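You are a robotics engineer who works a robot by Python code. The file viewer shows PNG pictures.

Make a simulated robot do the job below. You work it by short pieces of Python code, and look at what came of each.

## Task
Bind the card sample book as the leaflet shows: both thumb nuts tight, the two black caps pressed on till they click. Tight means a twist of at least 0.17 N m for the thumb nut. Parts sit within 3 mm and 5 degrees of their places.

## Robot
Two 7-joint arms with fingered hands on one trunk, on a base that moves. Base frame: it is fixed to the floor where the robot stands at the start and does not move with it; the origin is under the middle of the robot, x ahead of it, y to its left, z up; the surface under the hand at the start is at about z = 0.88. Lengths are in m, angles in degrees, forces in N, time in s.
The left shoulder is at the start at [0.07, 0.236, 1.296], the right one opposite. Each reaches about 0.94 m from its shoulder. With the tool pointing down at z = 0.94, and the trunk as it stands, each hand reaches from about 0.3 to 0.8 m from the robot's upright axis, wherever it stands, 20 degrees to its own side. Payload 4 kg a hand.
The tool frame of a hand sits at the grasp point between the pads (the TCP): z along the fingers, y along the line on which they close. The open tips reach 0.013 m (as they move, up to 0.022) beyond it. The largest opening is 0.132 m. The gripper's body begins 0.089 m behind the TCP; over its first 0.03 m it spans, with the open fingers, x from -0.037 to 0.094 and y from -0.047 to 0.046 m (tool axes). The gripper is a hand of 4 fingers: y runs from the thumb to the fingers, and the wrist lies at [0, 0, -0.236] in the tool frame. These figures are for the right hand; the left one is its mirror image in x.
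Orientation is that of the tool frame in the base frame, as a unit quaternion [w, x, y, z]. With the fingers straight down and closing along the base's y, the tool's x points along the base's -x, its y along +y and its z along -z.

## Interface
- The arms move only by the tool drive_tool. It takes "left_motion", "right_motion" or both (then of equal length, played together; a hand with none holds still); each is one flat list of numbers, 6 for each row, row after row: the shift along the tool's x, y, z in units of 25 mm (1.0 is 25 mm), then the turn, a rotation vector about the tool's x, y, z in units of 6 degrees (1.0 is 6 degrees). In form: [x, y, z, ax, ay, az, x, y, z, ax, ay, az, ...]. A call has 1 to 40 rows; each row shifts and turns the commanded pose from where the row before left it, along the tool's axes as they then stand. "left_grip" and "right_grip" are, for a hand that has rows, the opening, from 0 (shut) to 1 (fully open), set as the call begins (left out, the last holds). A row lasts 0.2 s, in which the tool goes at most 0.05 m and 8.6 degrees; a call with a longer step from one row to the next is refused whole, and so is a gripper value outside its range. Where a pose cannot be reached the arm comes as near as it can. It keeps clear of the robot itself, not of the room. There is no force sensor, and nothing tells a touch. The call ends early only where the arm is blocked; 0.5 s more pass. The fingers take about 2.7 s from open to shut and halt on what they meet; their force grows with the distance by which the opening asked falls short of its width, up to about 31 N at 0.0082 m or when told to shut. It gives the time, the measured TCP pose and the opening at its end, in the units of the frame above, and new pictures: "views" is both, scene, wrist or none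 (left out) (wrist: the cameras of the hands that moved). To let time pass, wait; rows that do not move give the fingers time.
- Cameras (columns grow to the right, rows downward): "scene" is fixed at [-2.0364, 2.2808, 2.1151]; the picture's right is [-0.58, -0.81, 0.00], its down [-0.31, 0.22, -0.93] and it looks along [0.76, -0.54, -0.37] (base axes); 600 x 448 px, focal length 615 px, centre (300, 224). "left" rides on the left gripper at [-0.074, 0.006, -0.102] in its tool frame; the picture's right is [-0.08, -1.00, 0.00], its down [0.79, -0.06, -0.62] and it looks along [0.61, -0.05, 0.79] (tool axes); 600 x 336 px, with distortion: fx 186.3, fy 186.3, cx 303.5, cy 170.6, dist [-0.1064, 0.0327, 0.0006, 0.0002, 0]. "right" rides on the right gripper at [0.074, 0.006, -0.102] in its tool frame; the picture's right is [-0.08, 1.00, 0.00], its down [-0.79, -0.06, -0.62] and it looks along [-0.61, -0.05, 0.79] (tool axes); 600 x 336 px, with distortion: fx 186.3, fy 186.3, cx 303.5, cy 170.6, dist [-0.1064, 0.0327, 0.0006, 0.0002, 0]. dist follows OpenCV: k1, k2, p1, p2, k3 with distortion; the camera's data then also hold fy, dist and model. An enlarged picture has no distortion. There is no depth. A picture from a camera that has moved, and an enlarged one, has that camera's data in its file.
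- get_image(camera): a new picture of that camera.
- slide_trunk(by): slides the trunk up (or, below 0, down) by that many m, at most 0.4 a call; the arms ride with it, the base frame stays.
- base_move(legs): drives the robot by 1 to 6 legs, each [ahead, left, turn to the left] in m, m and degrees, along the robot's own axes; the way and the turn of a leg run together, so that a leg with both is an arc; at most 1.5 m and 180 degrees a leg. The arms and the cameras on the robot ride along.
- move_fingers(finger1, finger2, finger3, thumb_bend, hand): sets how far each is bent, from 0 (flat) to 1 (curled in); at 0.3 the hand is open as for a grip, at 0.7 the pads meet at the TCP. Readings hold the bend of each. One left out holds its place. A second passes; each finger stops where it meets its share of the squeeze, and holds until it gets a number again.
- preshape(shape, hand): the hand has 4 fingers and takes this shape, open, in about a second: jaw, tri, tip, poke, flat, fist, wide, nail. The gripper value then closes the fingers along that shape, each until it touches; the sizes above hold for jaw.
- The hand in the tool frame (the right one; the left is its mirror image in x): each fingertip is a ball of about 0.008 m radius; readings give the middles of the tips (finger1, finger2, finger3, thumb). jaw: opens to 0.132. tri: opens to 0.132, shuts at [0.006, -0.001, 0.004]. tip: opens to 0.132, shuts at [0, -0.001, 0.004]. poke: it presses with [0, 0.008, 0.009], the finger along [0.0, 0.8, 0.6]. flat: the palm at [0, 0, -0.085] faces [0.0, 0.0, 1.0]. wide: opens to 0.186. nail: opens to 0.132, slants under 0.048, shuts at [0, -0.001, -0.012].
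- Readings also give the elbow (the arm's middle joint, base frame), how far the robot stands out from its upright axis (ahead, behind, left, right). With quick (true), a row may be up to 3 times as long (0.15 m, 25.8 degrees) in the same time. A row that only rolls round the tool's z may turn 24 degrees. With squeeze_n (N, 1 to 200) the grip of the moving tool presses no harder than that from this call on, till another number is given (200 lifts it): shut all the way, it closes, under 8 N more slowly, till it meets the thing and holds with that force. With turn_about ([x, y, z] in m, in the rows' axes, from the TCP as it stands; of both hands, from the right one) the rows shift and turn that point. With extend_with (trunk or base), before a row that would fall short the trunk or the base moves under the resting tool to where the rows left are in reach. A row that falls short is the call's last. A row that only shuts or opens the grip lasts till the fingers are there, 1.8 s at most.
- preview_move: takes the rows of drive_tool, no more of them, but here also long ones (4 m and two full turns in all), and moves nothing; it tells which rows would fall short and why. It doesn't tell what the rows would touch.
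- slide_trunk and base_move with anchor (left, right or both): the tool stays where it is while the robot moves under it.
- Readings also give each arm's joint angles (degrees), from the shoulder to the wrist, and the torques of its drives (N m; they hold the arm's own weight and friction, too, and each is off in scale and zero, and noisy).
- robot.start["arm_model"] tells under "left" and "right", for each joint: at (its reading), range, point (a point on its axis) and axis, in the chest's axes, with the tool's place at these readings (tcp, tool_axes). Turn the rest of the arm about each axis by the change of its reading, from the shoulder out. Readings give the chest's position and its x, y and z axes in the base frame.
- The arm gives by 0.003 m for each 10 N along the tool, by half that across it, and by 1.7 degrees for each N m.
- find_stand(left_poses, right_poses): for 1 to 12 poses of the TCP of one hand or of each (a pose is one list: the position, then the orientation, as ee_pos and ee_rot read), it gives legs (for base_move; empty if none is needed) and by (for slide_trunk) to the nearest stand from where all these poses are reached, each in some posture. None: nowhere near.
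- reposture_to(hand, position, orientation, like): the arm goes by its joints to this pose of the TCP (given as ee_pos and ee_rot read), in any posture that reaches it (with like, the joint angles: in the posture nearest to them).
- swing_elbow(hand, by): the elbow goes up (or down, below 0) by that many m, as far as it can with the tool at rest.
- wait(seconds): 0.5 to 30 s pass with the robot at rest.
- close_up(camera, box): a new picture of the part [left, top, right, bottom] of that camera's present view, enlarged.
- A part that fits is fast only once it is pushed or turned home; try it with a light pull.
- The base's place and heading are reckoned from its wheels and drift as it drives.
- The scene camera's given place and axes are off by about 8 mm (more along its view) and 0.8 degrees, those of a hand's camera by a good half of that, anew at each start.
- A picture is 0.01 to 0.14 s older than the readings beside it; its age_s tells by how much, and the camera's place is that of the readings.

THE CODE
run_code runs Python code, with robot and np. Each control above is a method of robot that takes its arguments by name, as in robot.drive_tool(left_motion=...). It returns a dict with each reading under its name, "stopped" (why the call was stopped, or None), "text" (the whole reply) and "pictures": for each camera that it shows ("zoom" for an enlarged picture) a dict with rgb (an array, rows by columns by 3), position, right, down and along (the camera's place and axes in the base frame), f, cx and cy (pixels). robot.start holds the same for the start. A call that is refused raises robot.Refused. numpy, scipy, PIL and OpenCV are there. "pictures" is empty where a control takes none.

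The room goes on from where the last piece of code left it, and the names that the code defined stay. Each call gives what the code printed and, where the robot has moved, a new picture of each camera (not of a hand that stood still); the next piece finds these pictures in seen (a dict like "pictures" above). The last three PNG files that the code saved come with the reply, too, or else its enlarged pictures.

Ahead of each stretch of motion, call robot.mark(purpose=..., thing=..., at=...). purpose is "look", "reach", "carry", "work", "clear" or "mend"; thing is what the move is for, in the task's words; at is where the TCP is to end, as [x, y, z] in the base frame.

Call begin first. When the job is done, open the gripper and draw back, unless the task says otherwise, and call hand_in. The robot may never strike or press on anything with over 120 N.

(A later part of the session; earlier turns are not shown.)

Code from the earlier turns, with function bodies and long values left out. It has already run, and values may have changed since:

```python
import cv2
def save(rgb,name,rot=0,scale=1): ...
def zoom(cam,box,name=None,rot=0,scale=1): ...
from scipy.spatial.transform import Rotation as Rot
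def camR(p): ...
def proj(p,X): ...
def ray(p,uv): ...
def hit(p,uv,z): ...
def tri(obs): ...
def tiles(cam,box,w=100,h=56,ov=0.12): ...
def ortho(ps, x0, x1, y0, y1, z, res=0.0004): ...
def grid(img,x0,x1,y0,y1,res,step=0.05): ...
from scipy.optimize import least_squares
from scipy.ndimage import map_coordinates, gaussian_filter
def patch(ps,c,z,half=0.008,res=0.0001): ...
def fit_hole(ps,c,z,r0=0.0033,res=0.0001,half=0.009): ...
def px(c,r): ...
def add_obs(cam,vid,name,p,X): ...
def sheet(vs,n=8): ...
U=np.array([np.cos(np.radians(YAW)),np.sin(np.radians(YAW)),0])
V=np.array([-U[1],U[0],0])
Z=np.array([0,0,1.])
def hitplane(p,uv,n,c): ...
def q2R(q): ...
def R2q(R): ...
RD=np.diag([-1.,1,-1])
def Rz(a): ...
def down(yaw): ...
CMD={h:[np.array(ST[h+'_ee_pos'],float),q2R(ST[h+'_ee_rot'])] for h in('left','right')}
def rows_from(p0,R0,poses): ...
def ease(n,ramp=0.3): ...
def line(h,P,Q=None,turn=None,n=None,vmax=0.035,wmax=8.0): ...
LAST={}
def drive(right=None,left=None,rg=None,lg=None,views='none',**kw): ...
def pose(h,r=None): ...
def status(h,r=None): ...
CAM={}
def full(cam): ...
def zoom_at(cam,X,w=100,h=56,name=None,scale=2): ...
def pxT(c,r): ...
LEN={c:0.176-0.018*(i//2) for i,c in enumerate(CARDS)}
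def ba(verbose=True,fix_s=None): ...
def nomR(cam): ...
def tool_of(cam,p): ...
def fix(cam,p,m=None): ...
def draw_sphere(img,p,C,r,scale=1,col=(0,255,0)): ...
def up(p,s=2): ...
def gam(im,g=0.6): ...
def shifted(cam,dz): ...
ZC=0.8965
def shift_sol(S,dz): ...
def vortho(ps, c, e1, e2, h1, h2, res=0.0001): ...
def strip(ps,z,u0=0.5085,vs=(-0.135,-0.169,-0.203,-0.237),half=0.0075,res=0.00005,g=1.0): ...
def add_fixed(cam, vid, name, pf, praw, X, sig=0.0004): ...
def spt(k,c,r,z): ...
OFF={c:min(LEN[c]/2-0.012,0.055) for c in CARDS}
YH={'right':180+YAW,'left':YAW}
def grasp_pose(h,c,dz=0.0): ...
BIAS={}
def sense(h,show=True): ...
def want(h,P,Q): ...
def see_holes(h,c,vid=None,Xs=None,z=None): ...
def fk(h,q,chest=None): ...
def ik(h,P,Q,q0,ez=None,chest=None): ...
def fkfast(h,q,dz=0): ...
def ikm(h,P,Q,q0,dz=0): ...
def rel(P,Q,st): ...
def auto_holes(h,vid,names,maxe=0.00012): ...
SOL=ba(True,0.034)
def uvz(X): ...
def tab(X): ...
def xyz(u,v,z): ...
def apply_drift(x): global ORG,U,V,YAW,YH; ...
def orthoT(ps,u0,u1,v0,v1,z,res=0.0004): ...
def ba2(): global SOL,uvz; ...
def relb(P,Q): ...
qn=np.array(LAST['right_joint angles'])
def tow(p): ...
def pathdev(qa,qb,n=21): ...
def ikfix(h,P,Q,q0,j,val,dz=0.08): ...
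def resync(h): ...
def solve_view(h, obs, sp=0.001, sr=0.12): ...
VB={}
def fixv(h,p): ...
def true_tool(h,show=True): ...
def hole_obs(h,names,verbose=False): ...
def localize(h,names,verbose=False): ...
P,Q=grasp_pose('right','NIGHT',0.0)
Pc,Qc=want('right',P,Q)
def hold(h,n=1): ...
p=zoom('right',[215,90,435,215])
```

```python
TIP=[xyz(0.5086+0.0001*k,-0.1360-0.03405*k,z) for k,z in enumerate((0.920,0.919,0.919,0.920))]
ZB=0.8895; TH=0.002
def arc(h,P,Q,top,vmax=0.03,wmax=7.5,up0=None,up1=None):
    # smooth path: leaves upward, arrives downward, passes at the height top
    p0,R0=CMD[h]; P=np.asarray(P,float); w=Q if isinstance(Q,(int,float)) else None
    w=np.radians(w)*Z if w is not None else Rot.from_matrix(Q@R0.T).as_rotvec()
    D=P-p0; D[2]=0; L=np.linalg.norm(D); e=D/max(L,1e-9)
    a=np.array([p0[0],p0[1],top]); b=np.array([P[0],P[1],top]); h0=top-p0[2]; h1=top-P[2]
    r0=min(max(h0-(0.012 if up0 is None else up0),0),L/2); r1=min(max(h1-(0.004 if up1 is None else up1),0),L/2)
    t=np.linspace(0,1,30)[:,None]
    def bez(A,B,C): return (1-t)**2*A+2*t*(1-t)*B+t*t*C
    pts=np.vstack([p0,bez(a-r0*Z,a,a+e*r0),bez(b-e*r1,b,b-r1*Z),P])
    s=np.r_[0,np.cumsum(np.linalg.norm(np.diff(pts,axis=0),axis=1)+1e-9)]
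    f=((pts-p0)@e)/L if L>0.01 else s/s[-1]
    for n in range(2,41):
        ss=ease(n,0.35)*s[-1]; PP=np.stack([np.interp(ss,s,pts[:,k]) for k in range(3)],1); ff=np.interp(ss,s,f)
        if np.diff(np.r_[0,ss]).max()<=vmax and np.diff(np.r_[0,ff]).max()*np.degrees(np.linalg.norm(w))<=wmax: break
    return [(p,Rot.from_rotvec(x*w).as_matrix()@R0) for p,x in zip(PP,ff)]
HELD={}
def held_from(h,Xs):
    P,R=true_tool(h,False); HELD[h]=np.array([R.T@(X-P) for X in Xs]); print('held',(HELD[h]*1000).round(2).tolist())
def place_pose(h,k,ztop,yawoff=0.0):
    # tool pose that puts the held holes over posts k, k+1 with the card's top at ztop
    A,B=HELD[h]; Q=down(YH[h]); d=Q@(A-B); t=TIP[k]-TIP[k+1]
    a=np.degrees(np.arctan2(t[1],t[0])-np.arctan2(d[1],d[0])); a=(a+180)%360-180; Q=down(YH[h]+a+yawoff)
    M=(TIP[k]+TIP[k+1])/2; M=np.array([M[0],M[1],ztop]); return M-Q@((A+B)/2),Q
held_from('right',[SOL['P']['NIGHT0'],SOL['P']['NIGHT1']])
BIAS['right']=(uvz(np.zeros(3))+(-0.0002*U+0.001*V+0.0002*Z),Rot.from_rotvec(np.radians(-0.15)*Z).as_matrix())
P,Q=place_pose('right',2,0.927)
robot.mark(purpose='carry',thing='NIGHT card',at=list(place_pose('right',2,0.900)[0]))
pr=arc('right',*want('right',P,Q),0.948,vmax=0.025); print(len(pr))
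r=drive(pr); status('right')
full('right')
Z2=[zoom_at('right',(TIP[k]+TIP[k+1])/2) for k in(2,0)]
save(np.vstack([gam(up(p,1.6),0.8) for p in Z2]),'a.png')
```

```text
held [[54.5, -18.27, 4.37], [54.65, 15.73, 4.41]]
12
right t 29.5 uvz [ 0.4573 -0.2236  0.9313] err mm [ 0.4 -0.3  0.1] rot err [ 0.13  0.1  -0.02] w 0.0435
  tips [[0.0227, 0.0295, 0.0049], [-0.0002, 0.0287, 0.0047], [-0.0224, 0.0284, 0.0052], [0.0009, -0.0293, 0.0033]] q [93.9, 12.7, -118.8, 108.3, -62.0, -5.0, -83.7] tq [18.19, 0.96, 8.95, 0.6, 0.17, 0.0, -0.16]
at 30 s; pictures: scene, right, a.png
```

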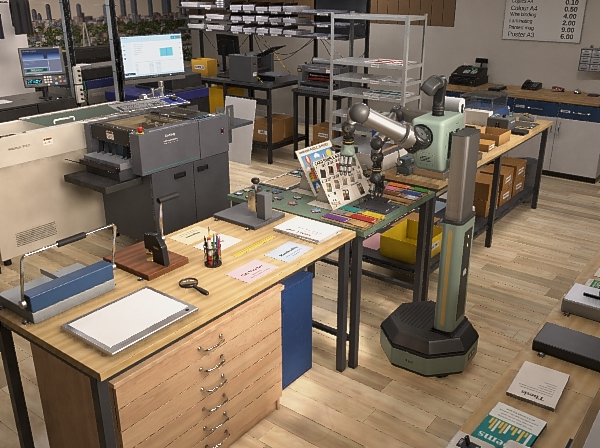

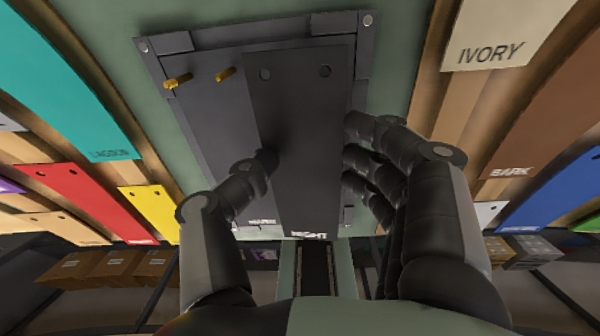

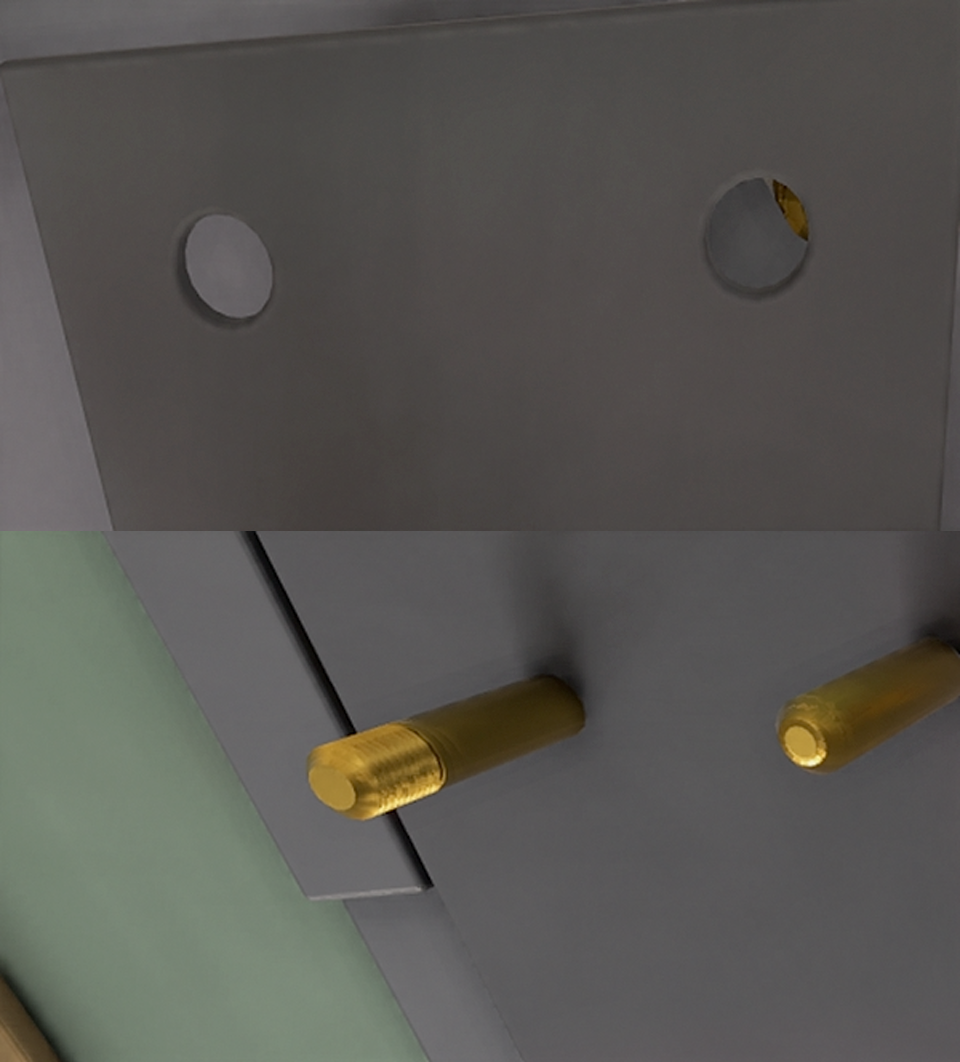

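```python
PA=zoom('right',[205,30,435,160]); save(gam(up(PA,2)),'a.png')
PB=zoom('right',[205,130,435,260]); save(gam(up(PB,2)),'b.png')
p=zoom('scene',[355,180,405,215],'c.png',0,2)
```

```text
at 30 s; pictures: a.png, b.png, c.png
```

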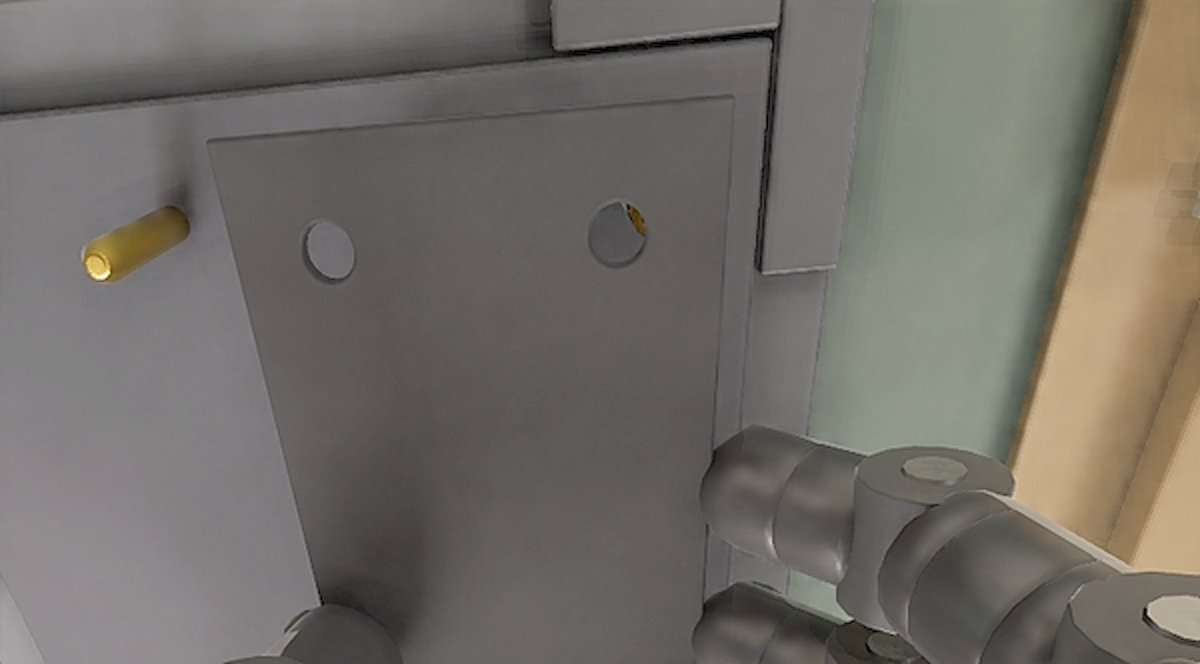

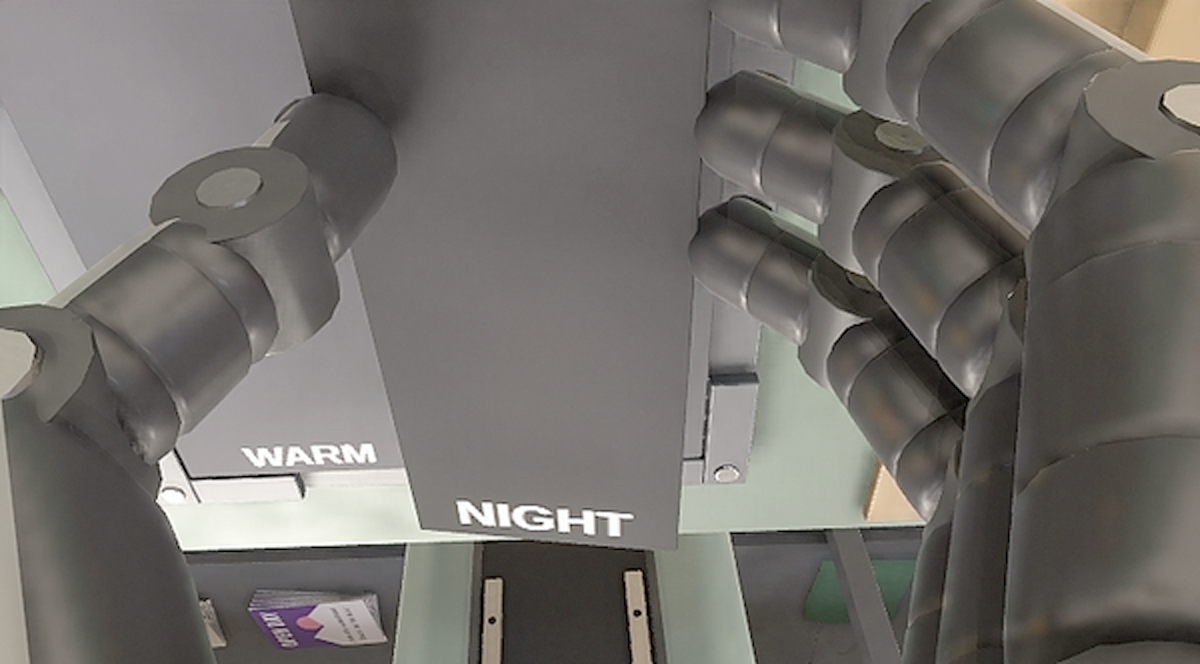

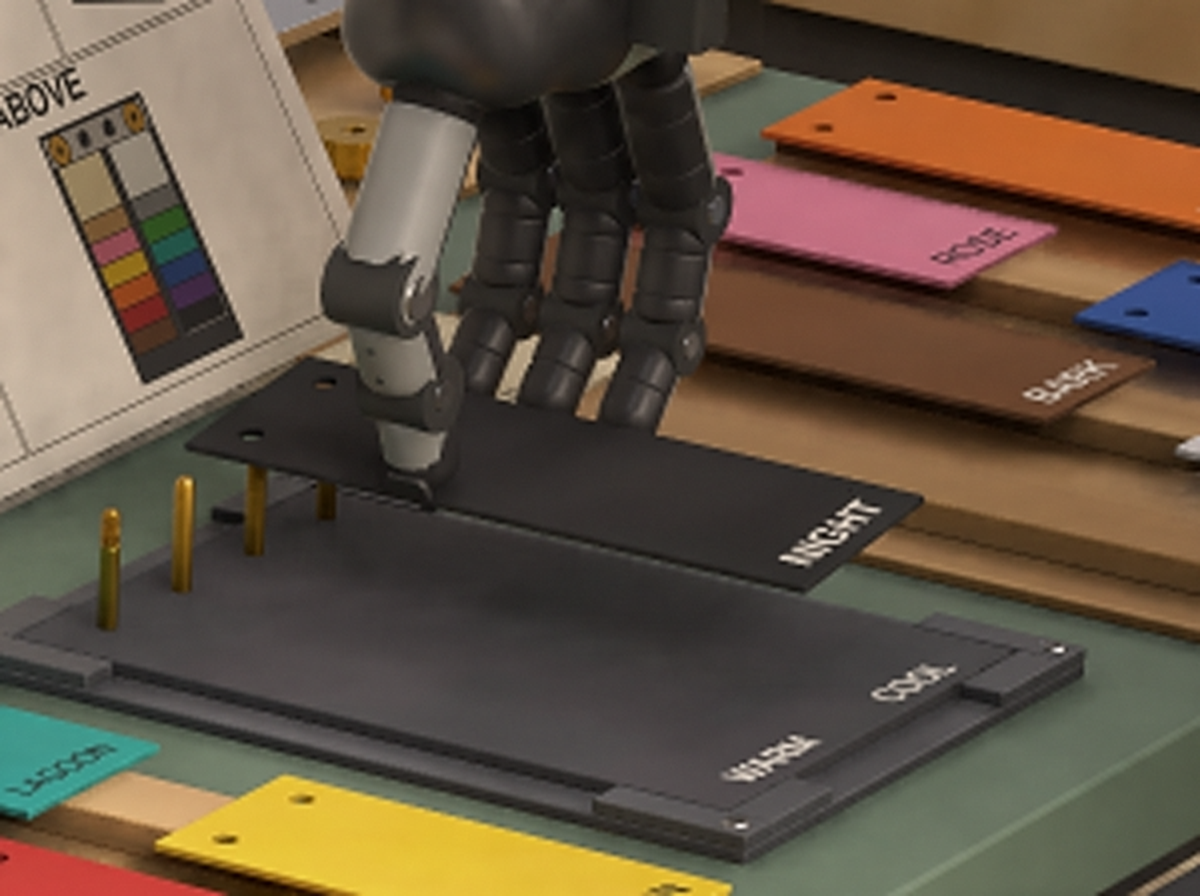

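```python
def totool(h,p):
    # the picture's camera in the tool frame
    P,R=tool_of(h,p); q=fix(h,p); q['position']=R.T@(q['position']-P)
    for k in('right','down','along'): q[k]=R.T@q[k]
    return q
qa,qb=totool('right',PA),totool('right',PB)
L=LEN['NIGHT']
pts=[(qa,(207,141),(0.012,-0.029)),(qa,(735,95),(0.012,0.029)),(qa,(329,251),(0,-0.017)),(qa,(618,233),(0,0.017)),(qb,(421,528),(0.012-L,-0.029)),(qb,(677,549),(0.012-L,0.029))]
def f(x):
    R=Rot.from_rotvec(x[3:]).as_matrix()
    return np.concatenate([proj(q,x[:3]+R@np.array([m[0],m[1],0]))-np.array(uv)/2 for q,uv,m in pts])
s=least_squares(f,[0.055,0,0.004,0,0,0]); x=s.x; print((x[:3]*1000).round(2),np.degrees(x[3:]).round(2),s.fun.round(1))
R=Rot.from_rotvec(x[3:]).as_matrix()
for m in((-0.055,-0.029),(-0.055,0.029),(-0.032,0.029),(-0.078,0.029)): print(m,((x[:3]+R@np.array([m[0],m[1],0.001]))*1000).round(1))
print(qa['position'])
```

```text
[54.58 -5.43  9.06] [-7.34 -0.08 -0.02] [-0.2 -0.4 -0.1 -0.4  0.6  0.6 -0.3  0.4 -0.2 -0.   0.1 -0. ]
(-0.055, -0.029) [ -0.4 -34.1  13.7]
(-0.055, 0.029) [-0.4 23.5  6.3]
(-0.032, 0.029) [22.6 23.5  6.3]
(-0.078, 0.029) [-23.4  23.5   6.2]
[ 0.07271331  0.00232652 -0.10363669]
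at 30 s; pictures: none, as the robot has not moved
```

```python
def fit_circle(q,X,r0,search=0.0025,res=0.00004,dr=0.12):
    half=search+r0*1.6+0.0005; t=tab(X); B=(t[0]-half,t[0]+half-1e-9,t[1]-half,t[1]+half-1e-9)
    img=orthoT([q],*B,X[2],res); f=gaussian_filter(np.sqrt(img.astype(float)+5),(1.5,1.5,0)); gy,gx=np.gradient(f,axis=(0,1))
    brass=gaussian_filter(((img[...,0].astype(int)-img[...,2])>0.35*img[...,0]+5).astype(float),2)
    n=img.shape[0]; c0=half/res; ang=np.linspace(0,2*np.pi,48,endpoint=False); ca,sa=np.cos(ang),np.sin(ang)
    def score(cx,cy,r):
        xs=cx[...,None]+r*ca; ys=cy[...,None]+r*sa; G=0
        for k in range(3): G=G+(map_coordinates(gx[...,k],[ys,xs],order=1)*ca+map_coordinates(gy[...,k],[ys,xs],order=1)*sa)**2
        ins=[cy[...,None]+0.6*r*sa,cx[...,None]+0.6*r*ca]
        flat=sum(map_coordinates(np.hypot(gx[...,k],gy[...,k]),ins,order=1) for k in range(3)).mean(-1)
        return (G**0.25).mean(-1)*map_coordinates(brass,ins,order=1).mean(-1)-0.8*flat
    g=np.arange(-search/res,search/res+1,2.0); CX,CY=np.meshgrid(c0+g,c0+g); best=None
    for r in r0/res*np.array([1-dr/2,1,1+dr/2]):
        S=score(CX,CY,r); k=np.unravel_index(S.argmax(),S.shape)
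        if best is None or S[k]>best[0]: best=(S[k],CX[k],CY[k],r)
    g=np.arange(-2,2.1,0.5); CX,CY=np.meshgrid(best[1]+g,best[2]+g); b2=None
    for r in r0/res*np.linspace(1-dr,1+dr,7):
        S=score(CX,CY,r); k=np.unravel_index(S.argmax(),S.shape)
        if b2 is None or S[k]>b2[0]: b2=(S[k],CX[k],CY[k],r)
    sc,cx,cy,r=b2; vis=img.copy(); cv2.circle(vis,(int(cx*16),int(cy*16)),int(r*16),(0,255,0),1,cv2.LINE_AA,4)
    return xyz(B[1]-cy*res,B[3]-cx*res,X[2]),r*res,sc,vis
RT=[0.00145,0.00105,0.00105,0.00145]
def tip_obs(h,ks,q=None):
    obs=[];vs=[]
    if q is None: q=fix(h,zoom_at(h,np.mean([TIP[k] for k in ks],0)))
    for k in ks:
        Y,r,sc,v=fit_circle(q,TIP[k],RT[k]); vs.append(v); obs.append((TIP[k],q,Y)); print('tip',k,(uvz(Y-TIP[k])*1000).round(2)[:2],'r',round(r*1000,2),'sc',round(sc,2))
    return obs,vs
obs,vs=tip_obs('right',[0,1],fix('right',Z2[1]))
o2,v2=hole_obs('right',['LEMON','CHERRY'],True)
VB['right'],e=solve_view('right',obs); print(e); true_tool('right')
VB['right'],e=solve_view('right',obs+o2); print(e); P,R=true_tool('right')
Rc=Rot.from_rotvec(x[3:]).as_matrix(); HELD['right']=np.array([x[:3]+Rc@[0,-0.017,0],x[:3]+Rc@[0,0.017,0]])
for i in(0,1): print('hole',i,(uvz(P+R@HELD['right'][i]-TIP[2+i])*1000).round(2))
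save(cv2.resize(sheet(vs+v2,6),None,fx=1.4,fy=1.4),'a.png')
```

```text
tip 0 [ 0.9  -0.26] r 1.51 sc 0.69
tip 1 [ 0.92 -0.24] r 1.05 sc 0.81
LEMON 0 [ 0.62 -0.08] 6.64 0.05 True
LEMON 1 [ 0.61 -0.21] 6.57 0.04 True
CHERRY 0 [0.6  0.24] 6.63 0.08 True
CHERRY 1 [0.69 0.13] 6.64 0.07 True
0.07498234802437717
right true tcp [ 0.4539 -0.2222  0.9328] bias [-0.61  1.17  1.57] [0.15 0.13 0.  ] tilt [0.15 0.13 0.08] | view corr [-0.86  0.19  0.08] [ 0.    0.02 -0.  ]
0.24897971745576783
right true tcp [ 0.4538 -0.222   0.9326] bias [-0.68  1.34  1.37] [ 0.11  0.1  -0.03] tilt [0.11 0.1  0.05] | view corr [-0.98  0.38 -0.09] [-0.03 -0.   -0.04]
hole 0 [-0.48  4.47  2.28]
hole 1 [-0.52  4.79  5.55]
at 30 s; pictures: a.png
```

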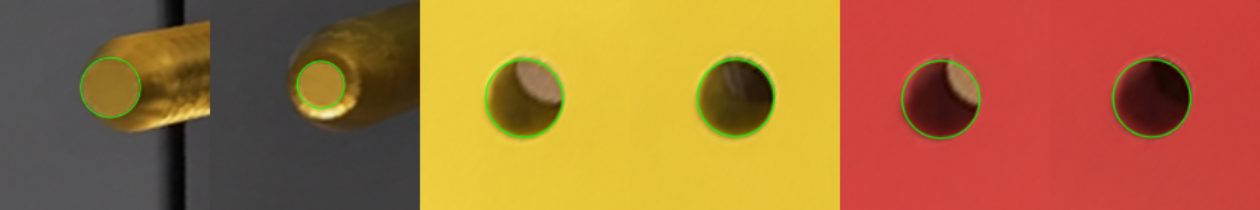

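```python
def nudge(h,du=0,dv=0,dz=0,dyaw=0,n=2,about=None):
    p,R=CMD[h]; P=p+du*U+dv*V+dz*Z
    if dyaw and about is not None: P=P+(Rz(dyaw)-np.eye(3))@(p-about)
    return line(h,P,Rz(dyaw)@R,n=n)
r=drive(nudge('right',0.0005,-0.0045,0.0005)); print(r['right_gripper_width'],r['right_fingertips'])
full('right'); p=zoom_at('right',(TIP[2]+TIP[3])/2); save(gam(up(p,2),0.8),'a.png')
```

```text
0.0435 [[0.0227, 0.0295, 0.0049], [-0.0002, 0.0287, 0.0047], [-0.0224, 0.0284, 0.0052], [0.0009, -0.0293, 0.0033]]
at 30 s; pictures: scene, right, a.png
```

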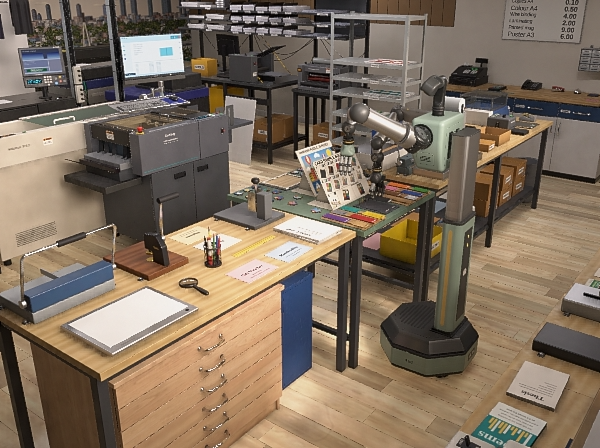

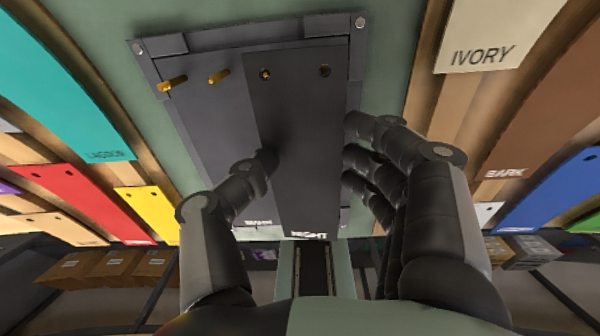

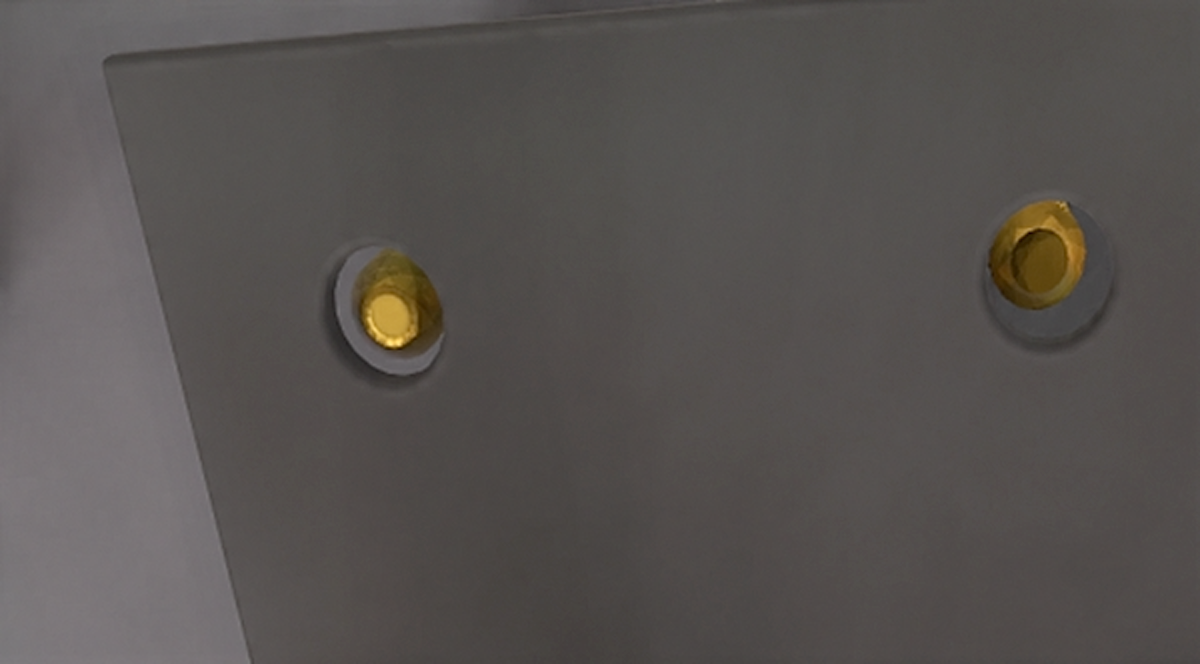

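```python
r=drive(nudge('right',0,0,-0.0274,n=6)); status('right')
full('right'); p=zoom('right',[205,30,435,160]); save(gam(up(p,2)),'a.png')
```

```text
right t 31.8 uvz [ 0.4563 -0.2278  0.9045] err mm [-1.  -0.   0.2] rot err [0.13 0.1  0.09] w 0.0435
  tips [[0.0227, 0.0295, 0.0049], [-0.0002, 0.0287, 0.0047], [-0.0224, 0.0284, 0.0052], [0.0009, -0.0293, 0.0033]] q [90.9, 12.6, -120.8, 105.8, -60.0, -7.2, -86.1] tq [18.01, 0.5, 8.29, 0.13, 0.21, 0.09, -0.08]
at 32 s; pictures: scene, right, a.png
```

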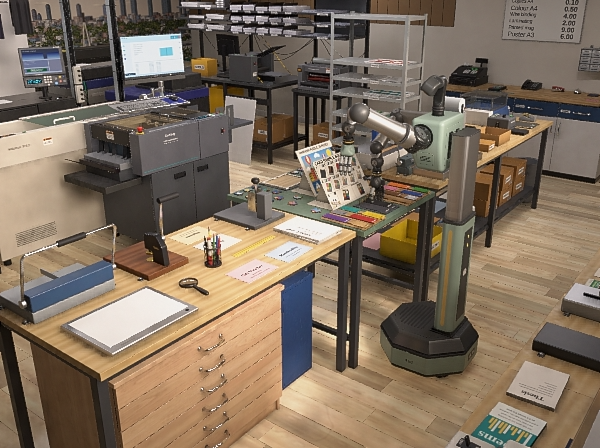

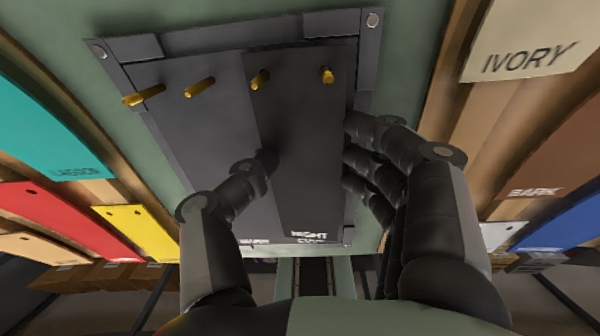

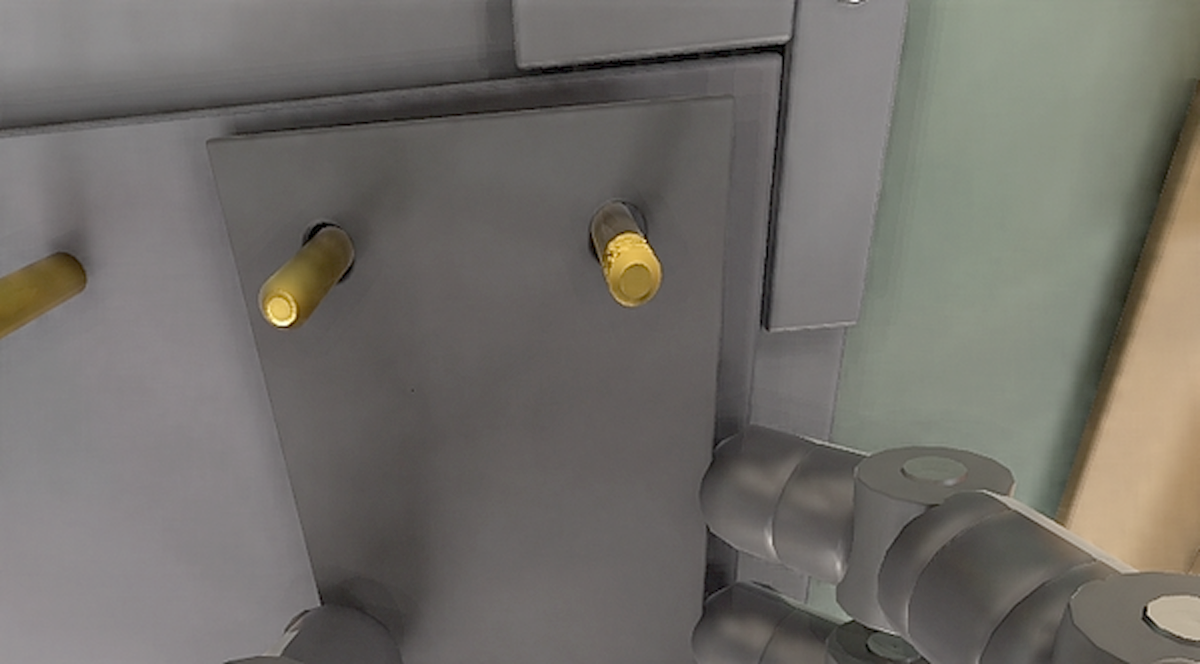

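```python
robot.mark(purpose='clear',thing='NIGHT card',at=list(xyz(0.454,-0.226,0.94)))
r=drive(hold('right',1),rg=0.058/0.132); status('right')
GZ=0.0115
def grasp_pose(h,c,dz=0.0):
    u,v,a=SOL['C'][c]; return xyz(u-OFF[c],v+(0.001 if h=='right' else -0.001)*(-1),ZC+GZ+dz),down(YH[h]+np.degrees(a))
BIAS['right']=(-0.0005*U+0.001*V+0.0008*Z,Rot.from_rotvec(np.radians(0.1*U+0.1*V-0.1*Z)).as_matrix())
P,Q=grasp_pose('right','BARK',0.008)
robot.mark(purpose='reach',thing='BARK card',at=list(grasp_pose('right','BARK')[0]))
pr=arc('right',*want('right',P,Q),0.945,vmax=0.03); print(len(pr))
r=drive(pr); status('right')
localize('right',['BARK','IVORY','ROSE','OCEAN'],True)
p=zoom('right',[215,90,435,215]); save(gam(up(p,2)),'a.png')
```

```text
right t 33.2 uvz [ 0.4564 -0.2278  0.9046] err mm [-1.  -0.1  0.3] rot err [ 0.13  0.1  -0.02] w 0.057
  tips [[0.0231, 0.0366, 0.0057], [-0.0002, 0.0364, 0.0056], [-0.0229, 0.0374, 0.0047], [0.0004, -0.038, 0.0027]] q [91.0, 12.6, -120.7, 105.9, -60.0, -7.2, -86.1] tq [17.87, 0.02, 8.22, 0.89, 0.09, 0.11, -0.06]
13
right t 36.7 uvz [ 0.5051 -0.4272  0.9155] err mm [-0.1 -1.   0.3] rot err [ 0.1   0.1  -0.18] w 0.057
  tips [[0.0231, 0.0366, 0.0057], [-0.0002, 0.0364, 0.0056], [-0.0229, 0.0374, 0.0047], [0.0004, -0.038, 0.0027]] q [93.8, 43.4, -123.7, 109.7, -59.5, -7.7, -113.7] tq [17.37, -0.88, 8.66, 0.28, 0.06, 0.12, -0.04]
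BARK 0 [ 0.88 -0.08] 6.5 0.06 True
BARK 1 [ 0.98 -0.27] 6.46 0.05 True
IVORY 0 [0.75 0.17] 6.6 0.07 True
IVORY 1 [ 1.09 -0.53] 5.49 0.11 False
ROSE 0 [ 0.96 -0.27] 6.58 0.07 True
ROSE 1 [ 1.02 -0.23] 6.66 0.05 True
OCEAN 0 [ 0.66 -0.21] 6.66 0.07 True
OCEAN 1 [2.67 3.04] 8.58 0.45 False
n 6 rms 0.57
right true tcp [ 0.5023 -0.4253  0.9158] bias [-0.58  0.98  0.59] [-0.01  0.08 -0.29] tilt [-0.11 -0.02  0.06] | view corr [-0.95  0.31 -0.28] [-0.08  0.   -0.03]
at 37 s; pictures: scene, right, a.png
```

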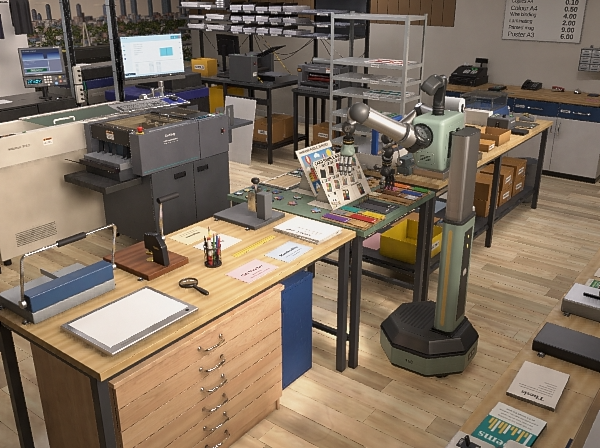

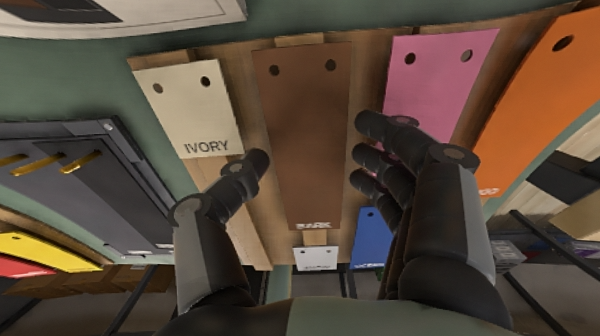

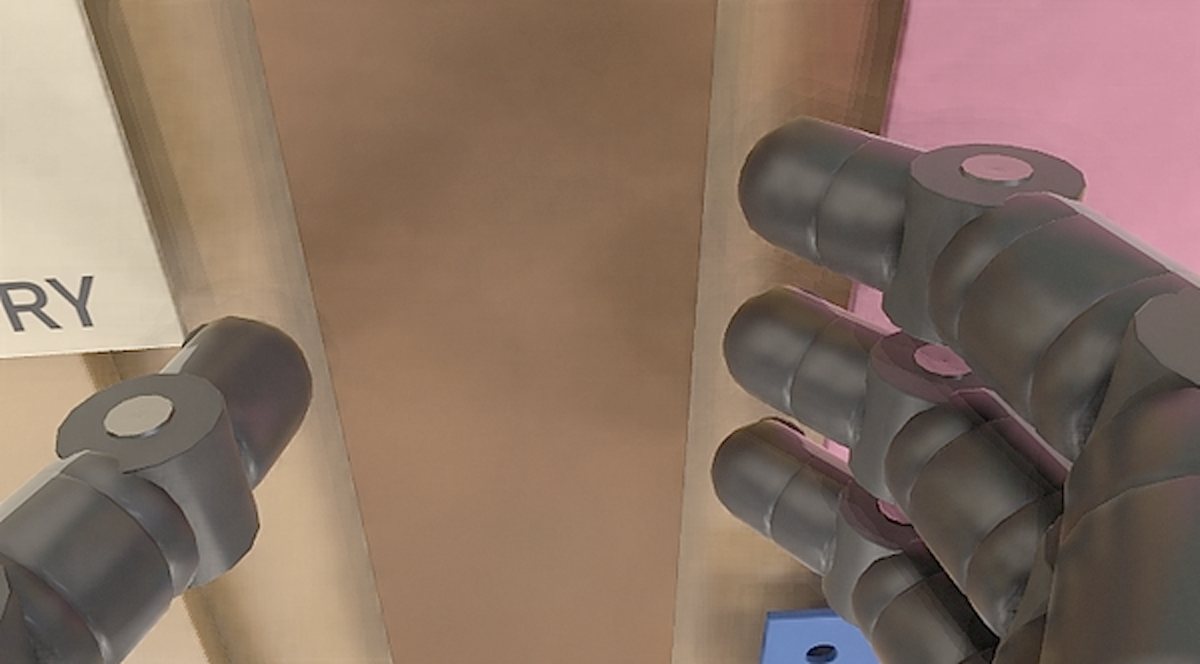

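```python
def card_pose(h,c,x0=None,name=None,verbose=True):
    L=LEN[c]; sx=1 if h=='right' else -1
    pa=zoom(h,[205,30,425,150]); pb=zoom(h,[205,130,425,250]); qs=[totool(h,pa),totool(h,pb)]
    fs=[gaussian_filter(np.sqrt(np.asarray(p['rgb'],float)+8),(0.8,0.8,0)) for p in(pa,pb)]
    x=np.array([sx*OFF[c],-0.001,0.012,0,0,0.]) if x0 is None else np.array(x0,float)
    def W(x,m): m=np.asarray(m,float); return x[:3]+np.stack([sx*m[...,0],m[...,1],0*m[...,0]],-1)@Rot.from_rotvec(x[3:]).as_matrix().T
    def pick(X):
        best=None
        for k,q in enumerate(qs):
            uv=proj(q,X);H,Wd=fs[k].shape[:2]; m=min(uv[0],Wd-uv[0],uv[1],H-uv[1])
            if best is None or m>best[0]: best=(m,k)
        return best
    for it,span in enumerate((0.006,0.003,0.0015)):
        obs=[]; Rc=Rot.from_rotvec(x[3:]).as_matrix()
        # holes, fitted in the card's plane
        T=np.diag([1,-1,-1.])@Rc.T; hol=[]
        for y in(-0.017,0.017):
            X=W(x,(0,y)); k=pick(X)[1]; q=dict(qs[k]); q['position']=T@(q['position']-x[:3])
            for a in('right','down','along'): q[a]=T@q[a]
            Y,d,e,v,_=fit_hole([q],T@(X-x[:3]),0.0,r0=0.0032,half=0.0105 if it==0 else 0.007); hol.append((k,proj(q,Y),(0,y),d,e))
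        E=[]
        for sy in(-1,1):
            for a in np.arange(0.009,0.012-L+0.003,-0.004):
                xt=a+OFF[c]
                if (sy>0 and -0.040<xt<0.034) or (sy<0 and -0.045<xt<0.013): continue
                E.append((np.array([a,sy*0.029]),np.array([0,sy*1.])))
        for y in np.linspace(-0.018,0.018,10): E.append((np.array([0.012-L,y]),np.array([-1.,0])))
        for m,nrm in E:
            mg,k=pick(W(x,m))
            if mg<8: continue
            sp=span*(2 if nrm[0] else 1); sp=min(sp,0.0035) if nrm[0] and it else sp
            t=np.linspace(-sp,sp,121); uv=proj(qs[k],W(x,m+t[:,None]*nrm))
            pr=np.stack([map_coordinates(fs[k][...,j],[uv[:,1]-0.5,uv[:,0]-0.5],order=1,mode='nearest') for j in range(3)],1)
            g=np.linalg.norm(np.gradient(pr,axis=0),axis=1)*np.exp(-(t/sp)**2); j=g.argmax()
            obs.append((k,ray(qs[k],uv[j]),m,nrm))
        def f(y):
            R=Rot.from_rotvec(y[3:]).as_matrix(); out=[]
            def loc(k,d):
                o=R.T@(qs[k]['position']-y[:3]); d=R.T@d; p=o-d*o[2]/d[2]; return np.array([sx*p[0],p[1]])
            for k,uv,m,d,e in hol: out+=list((loc(k,ray(qs[k],uv))-m)/0.00005)
            for k,d,m,nrm in obs: out.append((loc(k,d)-m)@nrm/(0.0003 if nrm[0] else 0.00012))
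            return np.r_[out,y[3:]/0.1]
        s=least_squares(f,x,loss='cauchy' if it else 'soft_l1',x_scale=[.001,.001,.001,.01,.01,.01]); x=s.x
    if verbose: print(c,'in hand',(x[:3]*1000).round(2),'roll pitch yaw',np.degrees(x[3:]).round(2),'med res',np.median(np.abs(s.fun)).round(2),'holes',[(round(d*1000,2),round(e*1000,2)) for _,_,_,d,e in hol],'hole res',s.fun[:4].round(1))
    if name:
        ims=[]
        for p,q in zip((pa,pb),qs):
            im=gam(up(p,1),0.75); cs=np.array([(0.012,-0.029),(0.012,0.029),(0.012-L,0.029),(0.012-L,-0.029)])
            cv2.polylines(im,[np.round((proj(q,W(x,cs))-0.5)*16).astype(np.int32)],True,(0,255,0),1,cv2.LINE_AA,4)
            a=np.linspace(0,6.3,30)
            for y in(-0.017,0.017): cv2.polylines(im,[np.round((proj(q,W(x,np.stack([0.0032*np.cos(a),y+0.0032*np.sin(a)],1)))-0.5)*16).astype(np.int32)],True,(0,255,0),1,cv2.LINE_AA,4)
            ims.append(im)
        hh=min(i.shape[0] for i in ims); save(np.hstack([i[:hh] for i in ims]),name)
    ys=(-0.017,0.017) if h=='right' else (0.017,-0.017)
    HELD[h]=np.array([W(x,(0,y)) for y in ys]); CP[h]=x
    return x
CP={}
P,Q=grasp_pose('right','BARK')
r=drive(line('right',P-BIAS['right'][0],CMD['right'][1],n=2))
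r=drive(hold('right',1),rg=0.0,squeeze_n=8); status('right')
robot.mark(purpose='carry',thing='BARK card',at=list(xyz(0.4536,-0.153,0.904)))
r=drive(nudge('right',dz=0.014,n=3)); status('right')
x=card_pose('right','BARK',name='a.png')
```

```text
right t 38.8 uvz [ 0.504  -0.4264  0.9086] err mm [-1.3 -0.2  1.2] rot err [-0.01  0.12 -0.18] w 0.0371
  tips [[0.0234, 0.0243, 0.006], [-0.0001, 0.0241, 0.0067], [-0.0229, 0.0252, 0.0064], [-0.0002, -0.0308, 0.0042]] q [92.8, 43.0, -123.9, 108.8, -58.9, -8.1, -114.1] tq [15.97, -1.13, 7.97, 0.62, 0.44, 0.16, -0.09]
right t 39.9 uvz [ 0.5063 -0.4262  0.922 ] err mm [ 0.9 -0.   0.6] rot err [ 0.1   0.1  -0.18] w 0.0374
  tips [[0.0223, 0.0251, 0.0052], [0.0, 0.0253, 0.0048], [-0.0225, 0.025, 0.0055], [0.0003, -0.0298, 0.0043]] q [94.2, 43.5, -123.3, 110.1, -60.2, -7.4, -113.4] tq [16.93, -0.04, 8.86, 0.48, 0.04, 0.08, -0.15]
BARK in hand [54.81 -4.67 12.4 ] roll pitch yaw [-0.02  0.06 -0.36] med res 0.38 holes [(np.float64(6.65), np.float64(0.06)), (np.float64(6.71), np.float64(0.06))] hole res [-2.6 -1.5  0.5 -0.1]
at 40 s; pictures: scene, right, a.png
```

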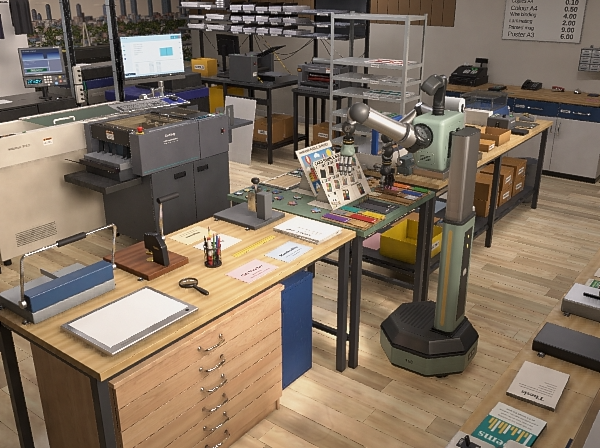

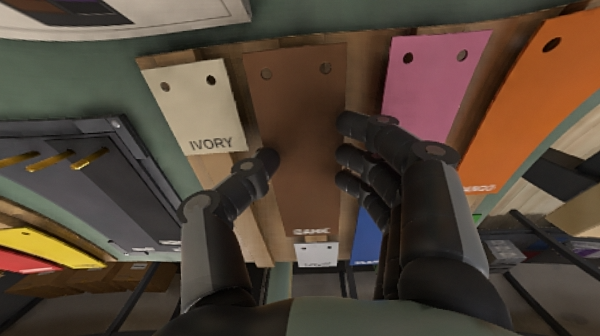

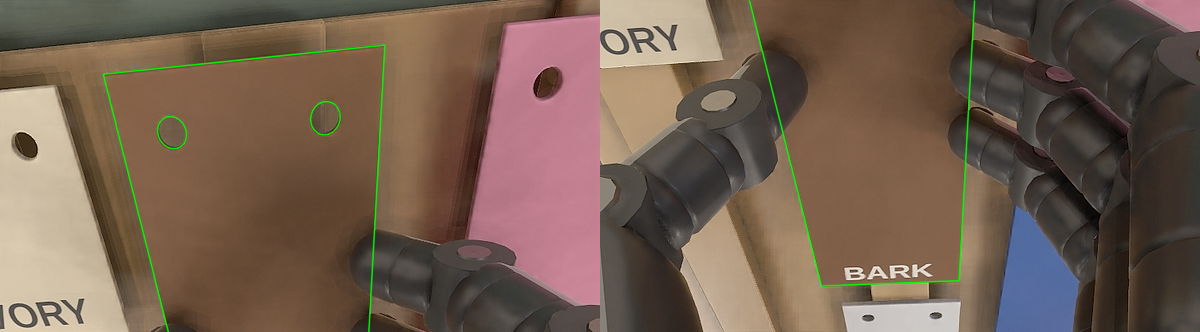

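```python
def hover_check(h,c,k,name='a.png',extra=()):
    full(h); x=card_pose(h,c,CP[h])
    free=[0,1] if k==2 else [2,3]
    obs,vs=tip_obs(h,free)
    pz=zoom_at(h,(TIP[k]+TIP[k+1])/2); q=fix(h,pz)
    if extra: o2,_=hole_obs(h,extra); obs+=o2
    VB[h],e=solve_view(h,obs); P,R=true_tool(h)
    Hs=[P+R@(X+np.array([0,0,0.001])) for X in HELD[h]]; D=[uvz(Hs[i]-TIP[k+i]) for i in(0,1)]
    print('rms',round(e,2),'hole mid - tip (mm)',(np.array(D)*1000).round(2).tolist())
    im=gam(up(pz,1.6),0.8); qv=fixv(h,pz); a=np.linspace(0,6.3,30)[:,None]
    for j in(k,k+1): cv2.polylines(im,[np.round((proj(qv,TIP[j]+RT[j]*(np.cos(a)*U+np.sin(a)*V))*1.6-0.5)*16).astype(np.int32)],True,(0,255,0),1,cv2.LINE_AA,4)
    side=cv2.resize(np.vstack([cv2.resize(v,(200,200)) for v in vs]),(im.shape[0]//2,im.shape[0])); save(np.hstack([im,side]),name)
    m=(D[0]+D[1])/2; dyaw=np.degrees((D[0][0]-D[1][0])/0.034)
    return -m[0],-m[1],dyaw,(Hs[0]+Hs[1])/2
def carry(h,c,k,top=0.952):
    P,Q=place_pose(h,k,0.9252)
    pr=arc(h,*want(h,P,Q),top,vmax=0.03,up0=0.0); return pr
BIAS['right']=(-0.0006*U+0.0012*V+0.0012*Z,Rot.from_rotvec(np.radians(0.1*U+0.1*V-0.05*Z)).as_matrix())
r=drive(carry('right','BARK',0)); status('right')
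cor=hover_check('right','BARK',0); print(cor)
```

```text
right t 44.1 uvz [ 0.4559 -0.1587  0.9366] err mm [-0.9 -0.   0.2] rot err [0.1  0.1  0.31] w 0.0373
  tips [[0.0223, 0.0251, 0.0052], [0.0, 0.0253, 0.0048], [-0.0225, 0.025, 0.0055], [0.0003, -0.0298, 0.0043]] q [90.3, 4.1, -112.6, 99.9, -67.7, -3.8, -82.2] tq [18.46, 0.53, 9.65, 0.25, 0.2, -0.04, -0.13]
BARK in hand [54.72 -4.72 12.69] roll pitch yaw [-0.47 -0.19 -0.36] med res 0.26 holes [(np.float64(6.58), np.float64(0.05)), (np.float64(6.54), np.float64(0.04))] hole res [ 0.1 -0.7  0.3  1.5]
tip 2 [-0.2  -0.26] r 1.05 sc 0.66
tip 3 [-0.06 -0.14] r 1.51 sc 0.94
right true tcp [ 0.4532 -0.1582  0.9374] bias [-1.24  0.5   1.  ] [-0.04  0.1   0.21] tilt [-0.13 -0.    0.07] | view corr [0.25 0.36 0.31] [-0.01 -0.01 -0.08]
rms 0.38 hole mid - tip (mm) [[-0.83, -0.46, 3.51], [-0.68, -0.41, 4.87]]
(np.float64(0.0007517858107013439), np.float64(0.00043361467799228896), np.float64(-0.25434280899377193), array([ 0.53281759, -0.00639324,  0.92369411]))
at 44 s; pictures: scene, right, a.png
```

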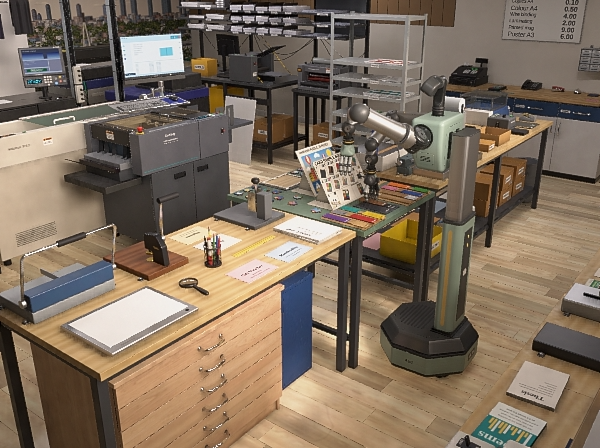

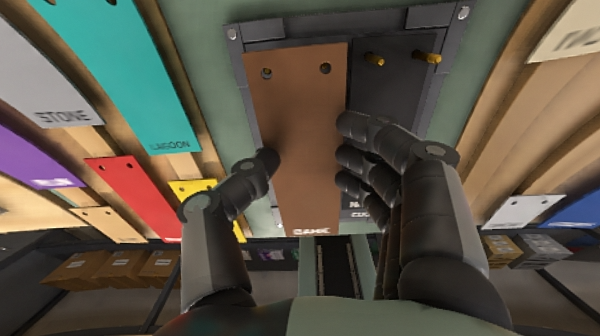

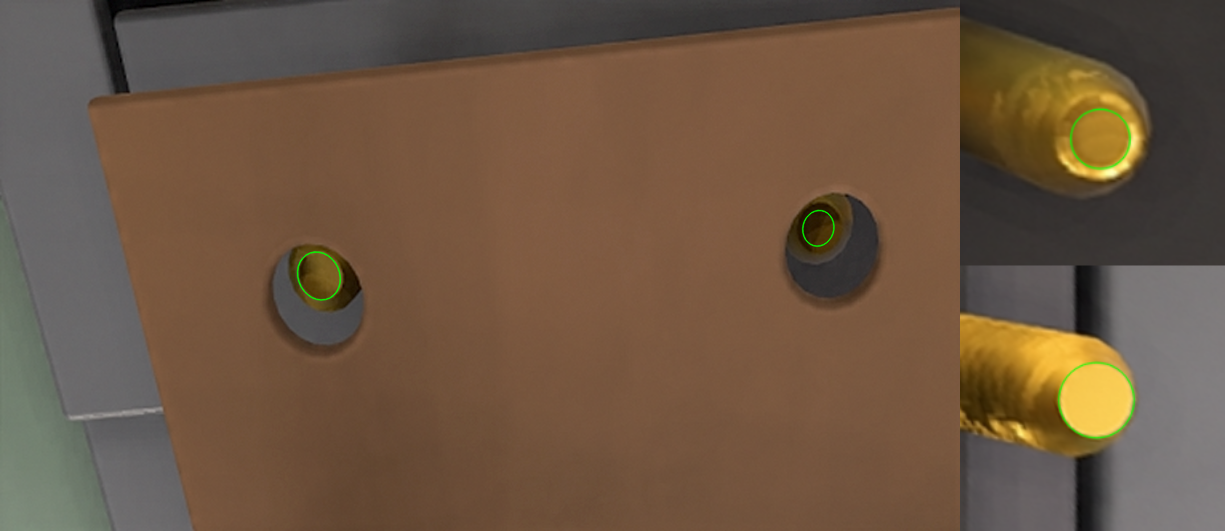

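```python
def lower(h,cor,layer,gap=0.0012):
    du,dv,dyaw,M=cor; p,R=CMD[h]; dz=ZB+TH*layer+0.001+gap-M[2]
    ab=M-BIAS[h][0]; P1=p+du*U+dv*V+(Rz(dyaw)-np.eye(3))@(p-ab); Q=Rz(dyaw)@R
    zs=[-0.0012,-0.0045]+list(-0.0045+(dz+0.0045)*np.array([0.25,0.55,0.85,1.0]))
    if abs(dz)<0.026: zs=[-0.0012,-0.0045]+list(-0.0045+(dz+0.0045)*np.array([0.35,0.75,1.0]))
    if np.hypot(du,dv)>0.0012: zs=[0.0]+zs
    return [(P1+z*Z,Q) for z in zs]
r=drive(lower('right',cor,0,0.0018)); status('right')
x=card_pose('right','BARK',CP['right'],name='a.png')
```

```text
right t 45.7 uvz [ 0.4558 -0.1574  0.9051] err mm [-1.8  0.6  0.1] rot err [-0.01  0.12 -0.01] w 0.0373
  tips [[0.0223, 0.0251, 0.0052], [0.0, 0.0253, 0.0048], [-0.0225, 0.025, 0.0055], [0.0003, -0.0298, 0.0043]] q [87.1, 3.0, -114.9, 96.5, -65.5, -5.8, -83.8] tq [17.83, -0.05, 8.68, 0.74, 0.19, 0.06, 0.0]
BARK in hand [55.62 -5.15  4.08] roll pitch yaw [ 8.28  0.64 -0.39] med res 0.34 holes [(np.float64(5.83), np.float64(0.27)), (np.float64(6.64), np.float64(0.09))] hole res [-42.9 -32.2   0.   10.5]
at 46 s; pictures: scene, right, a.png
```

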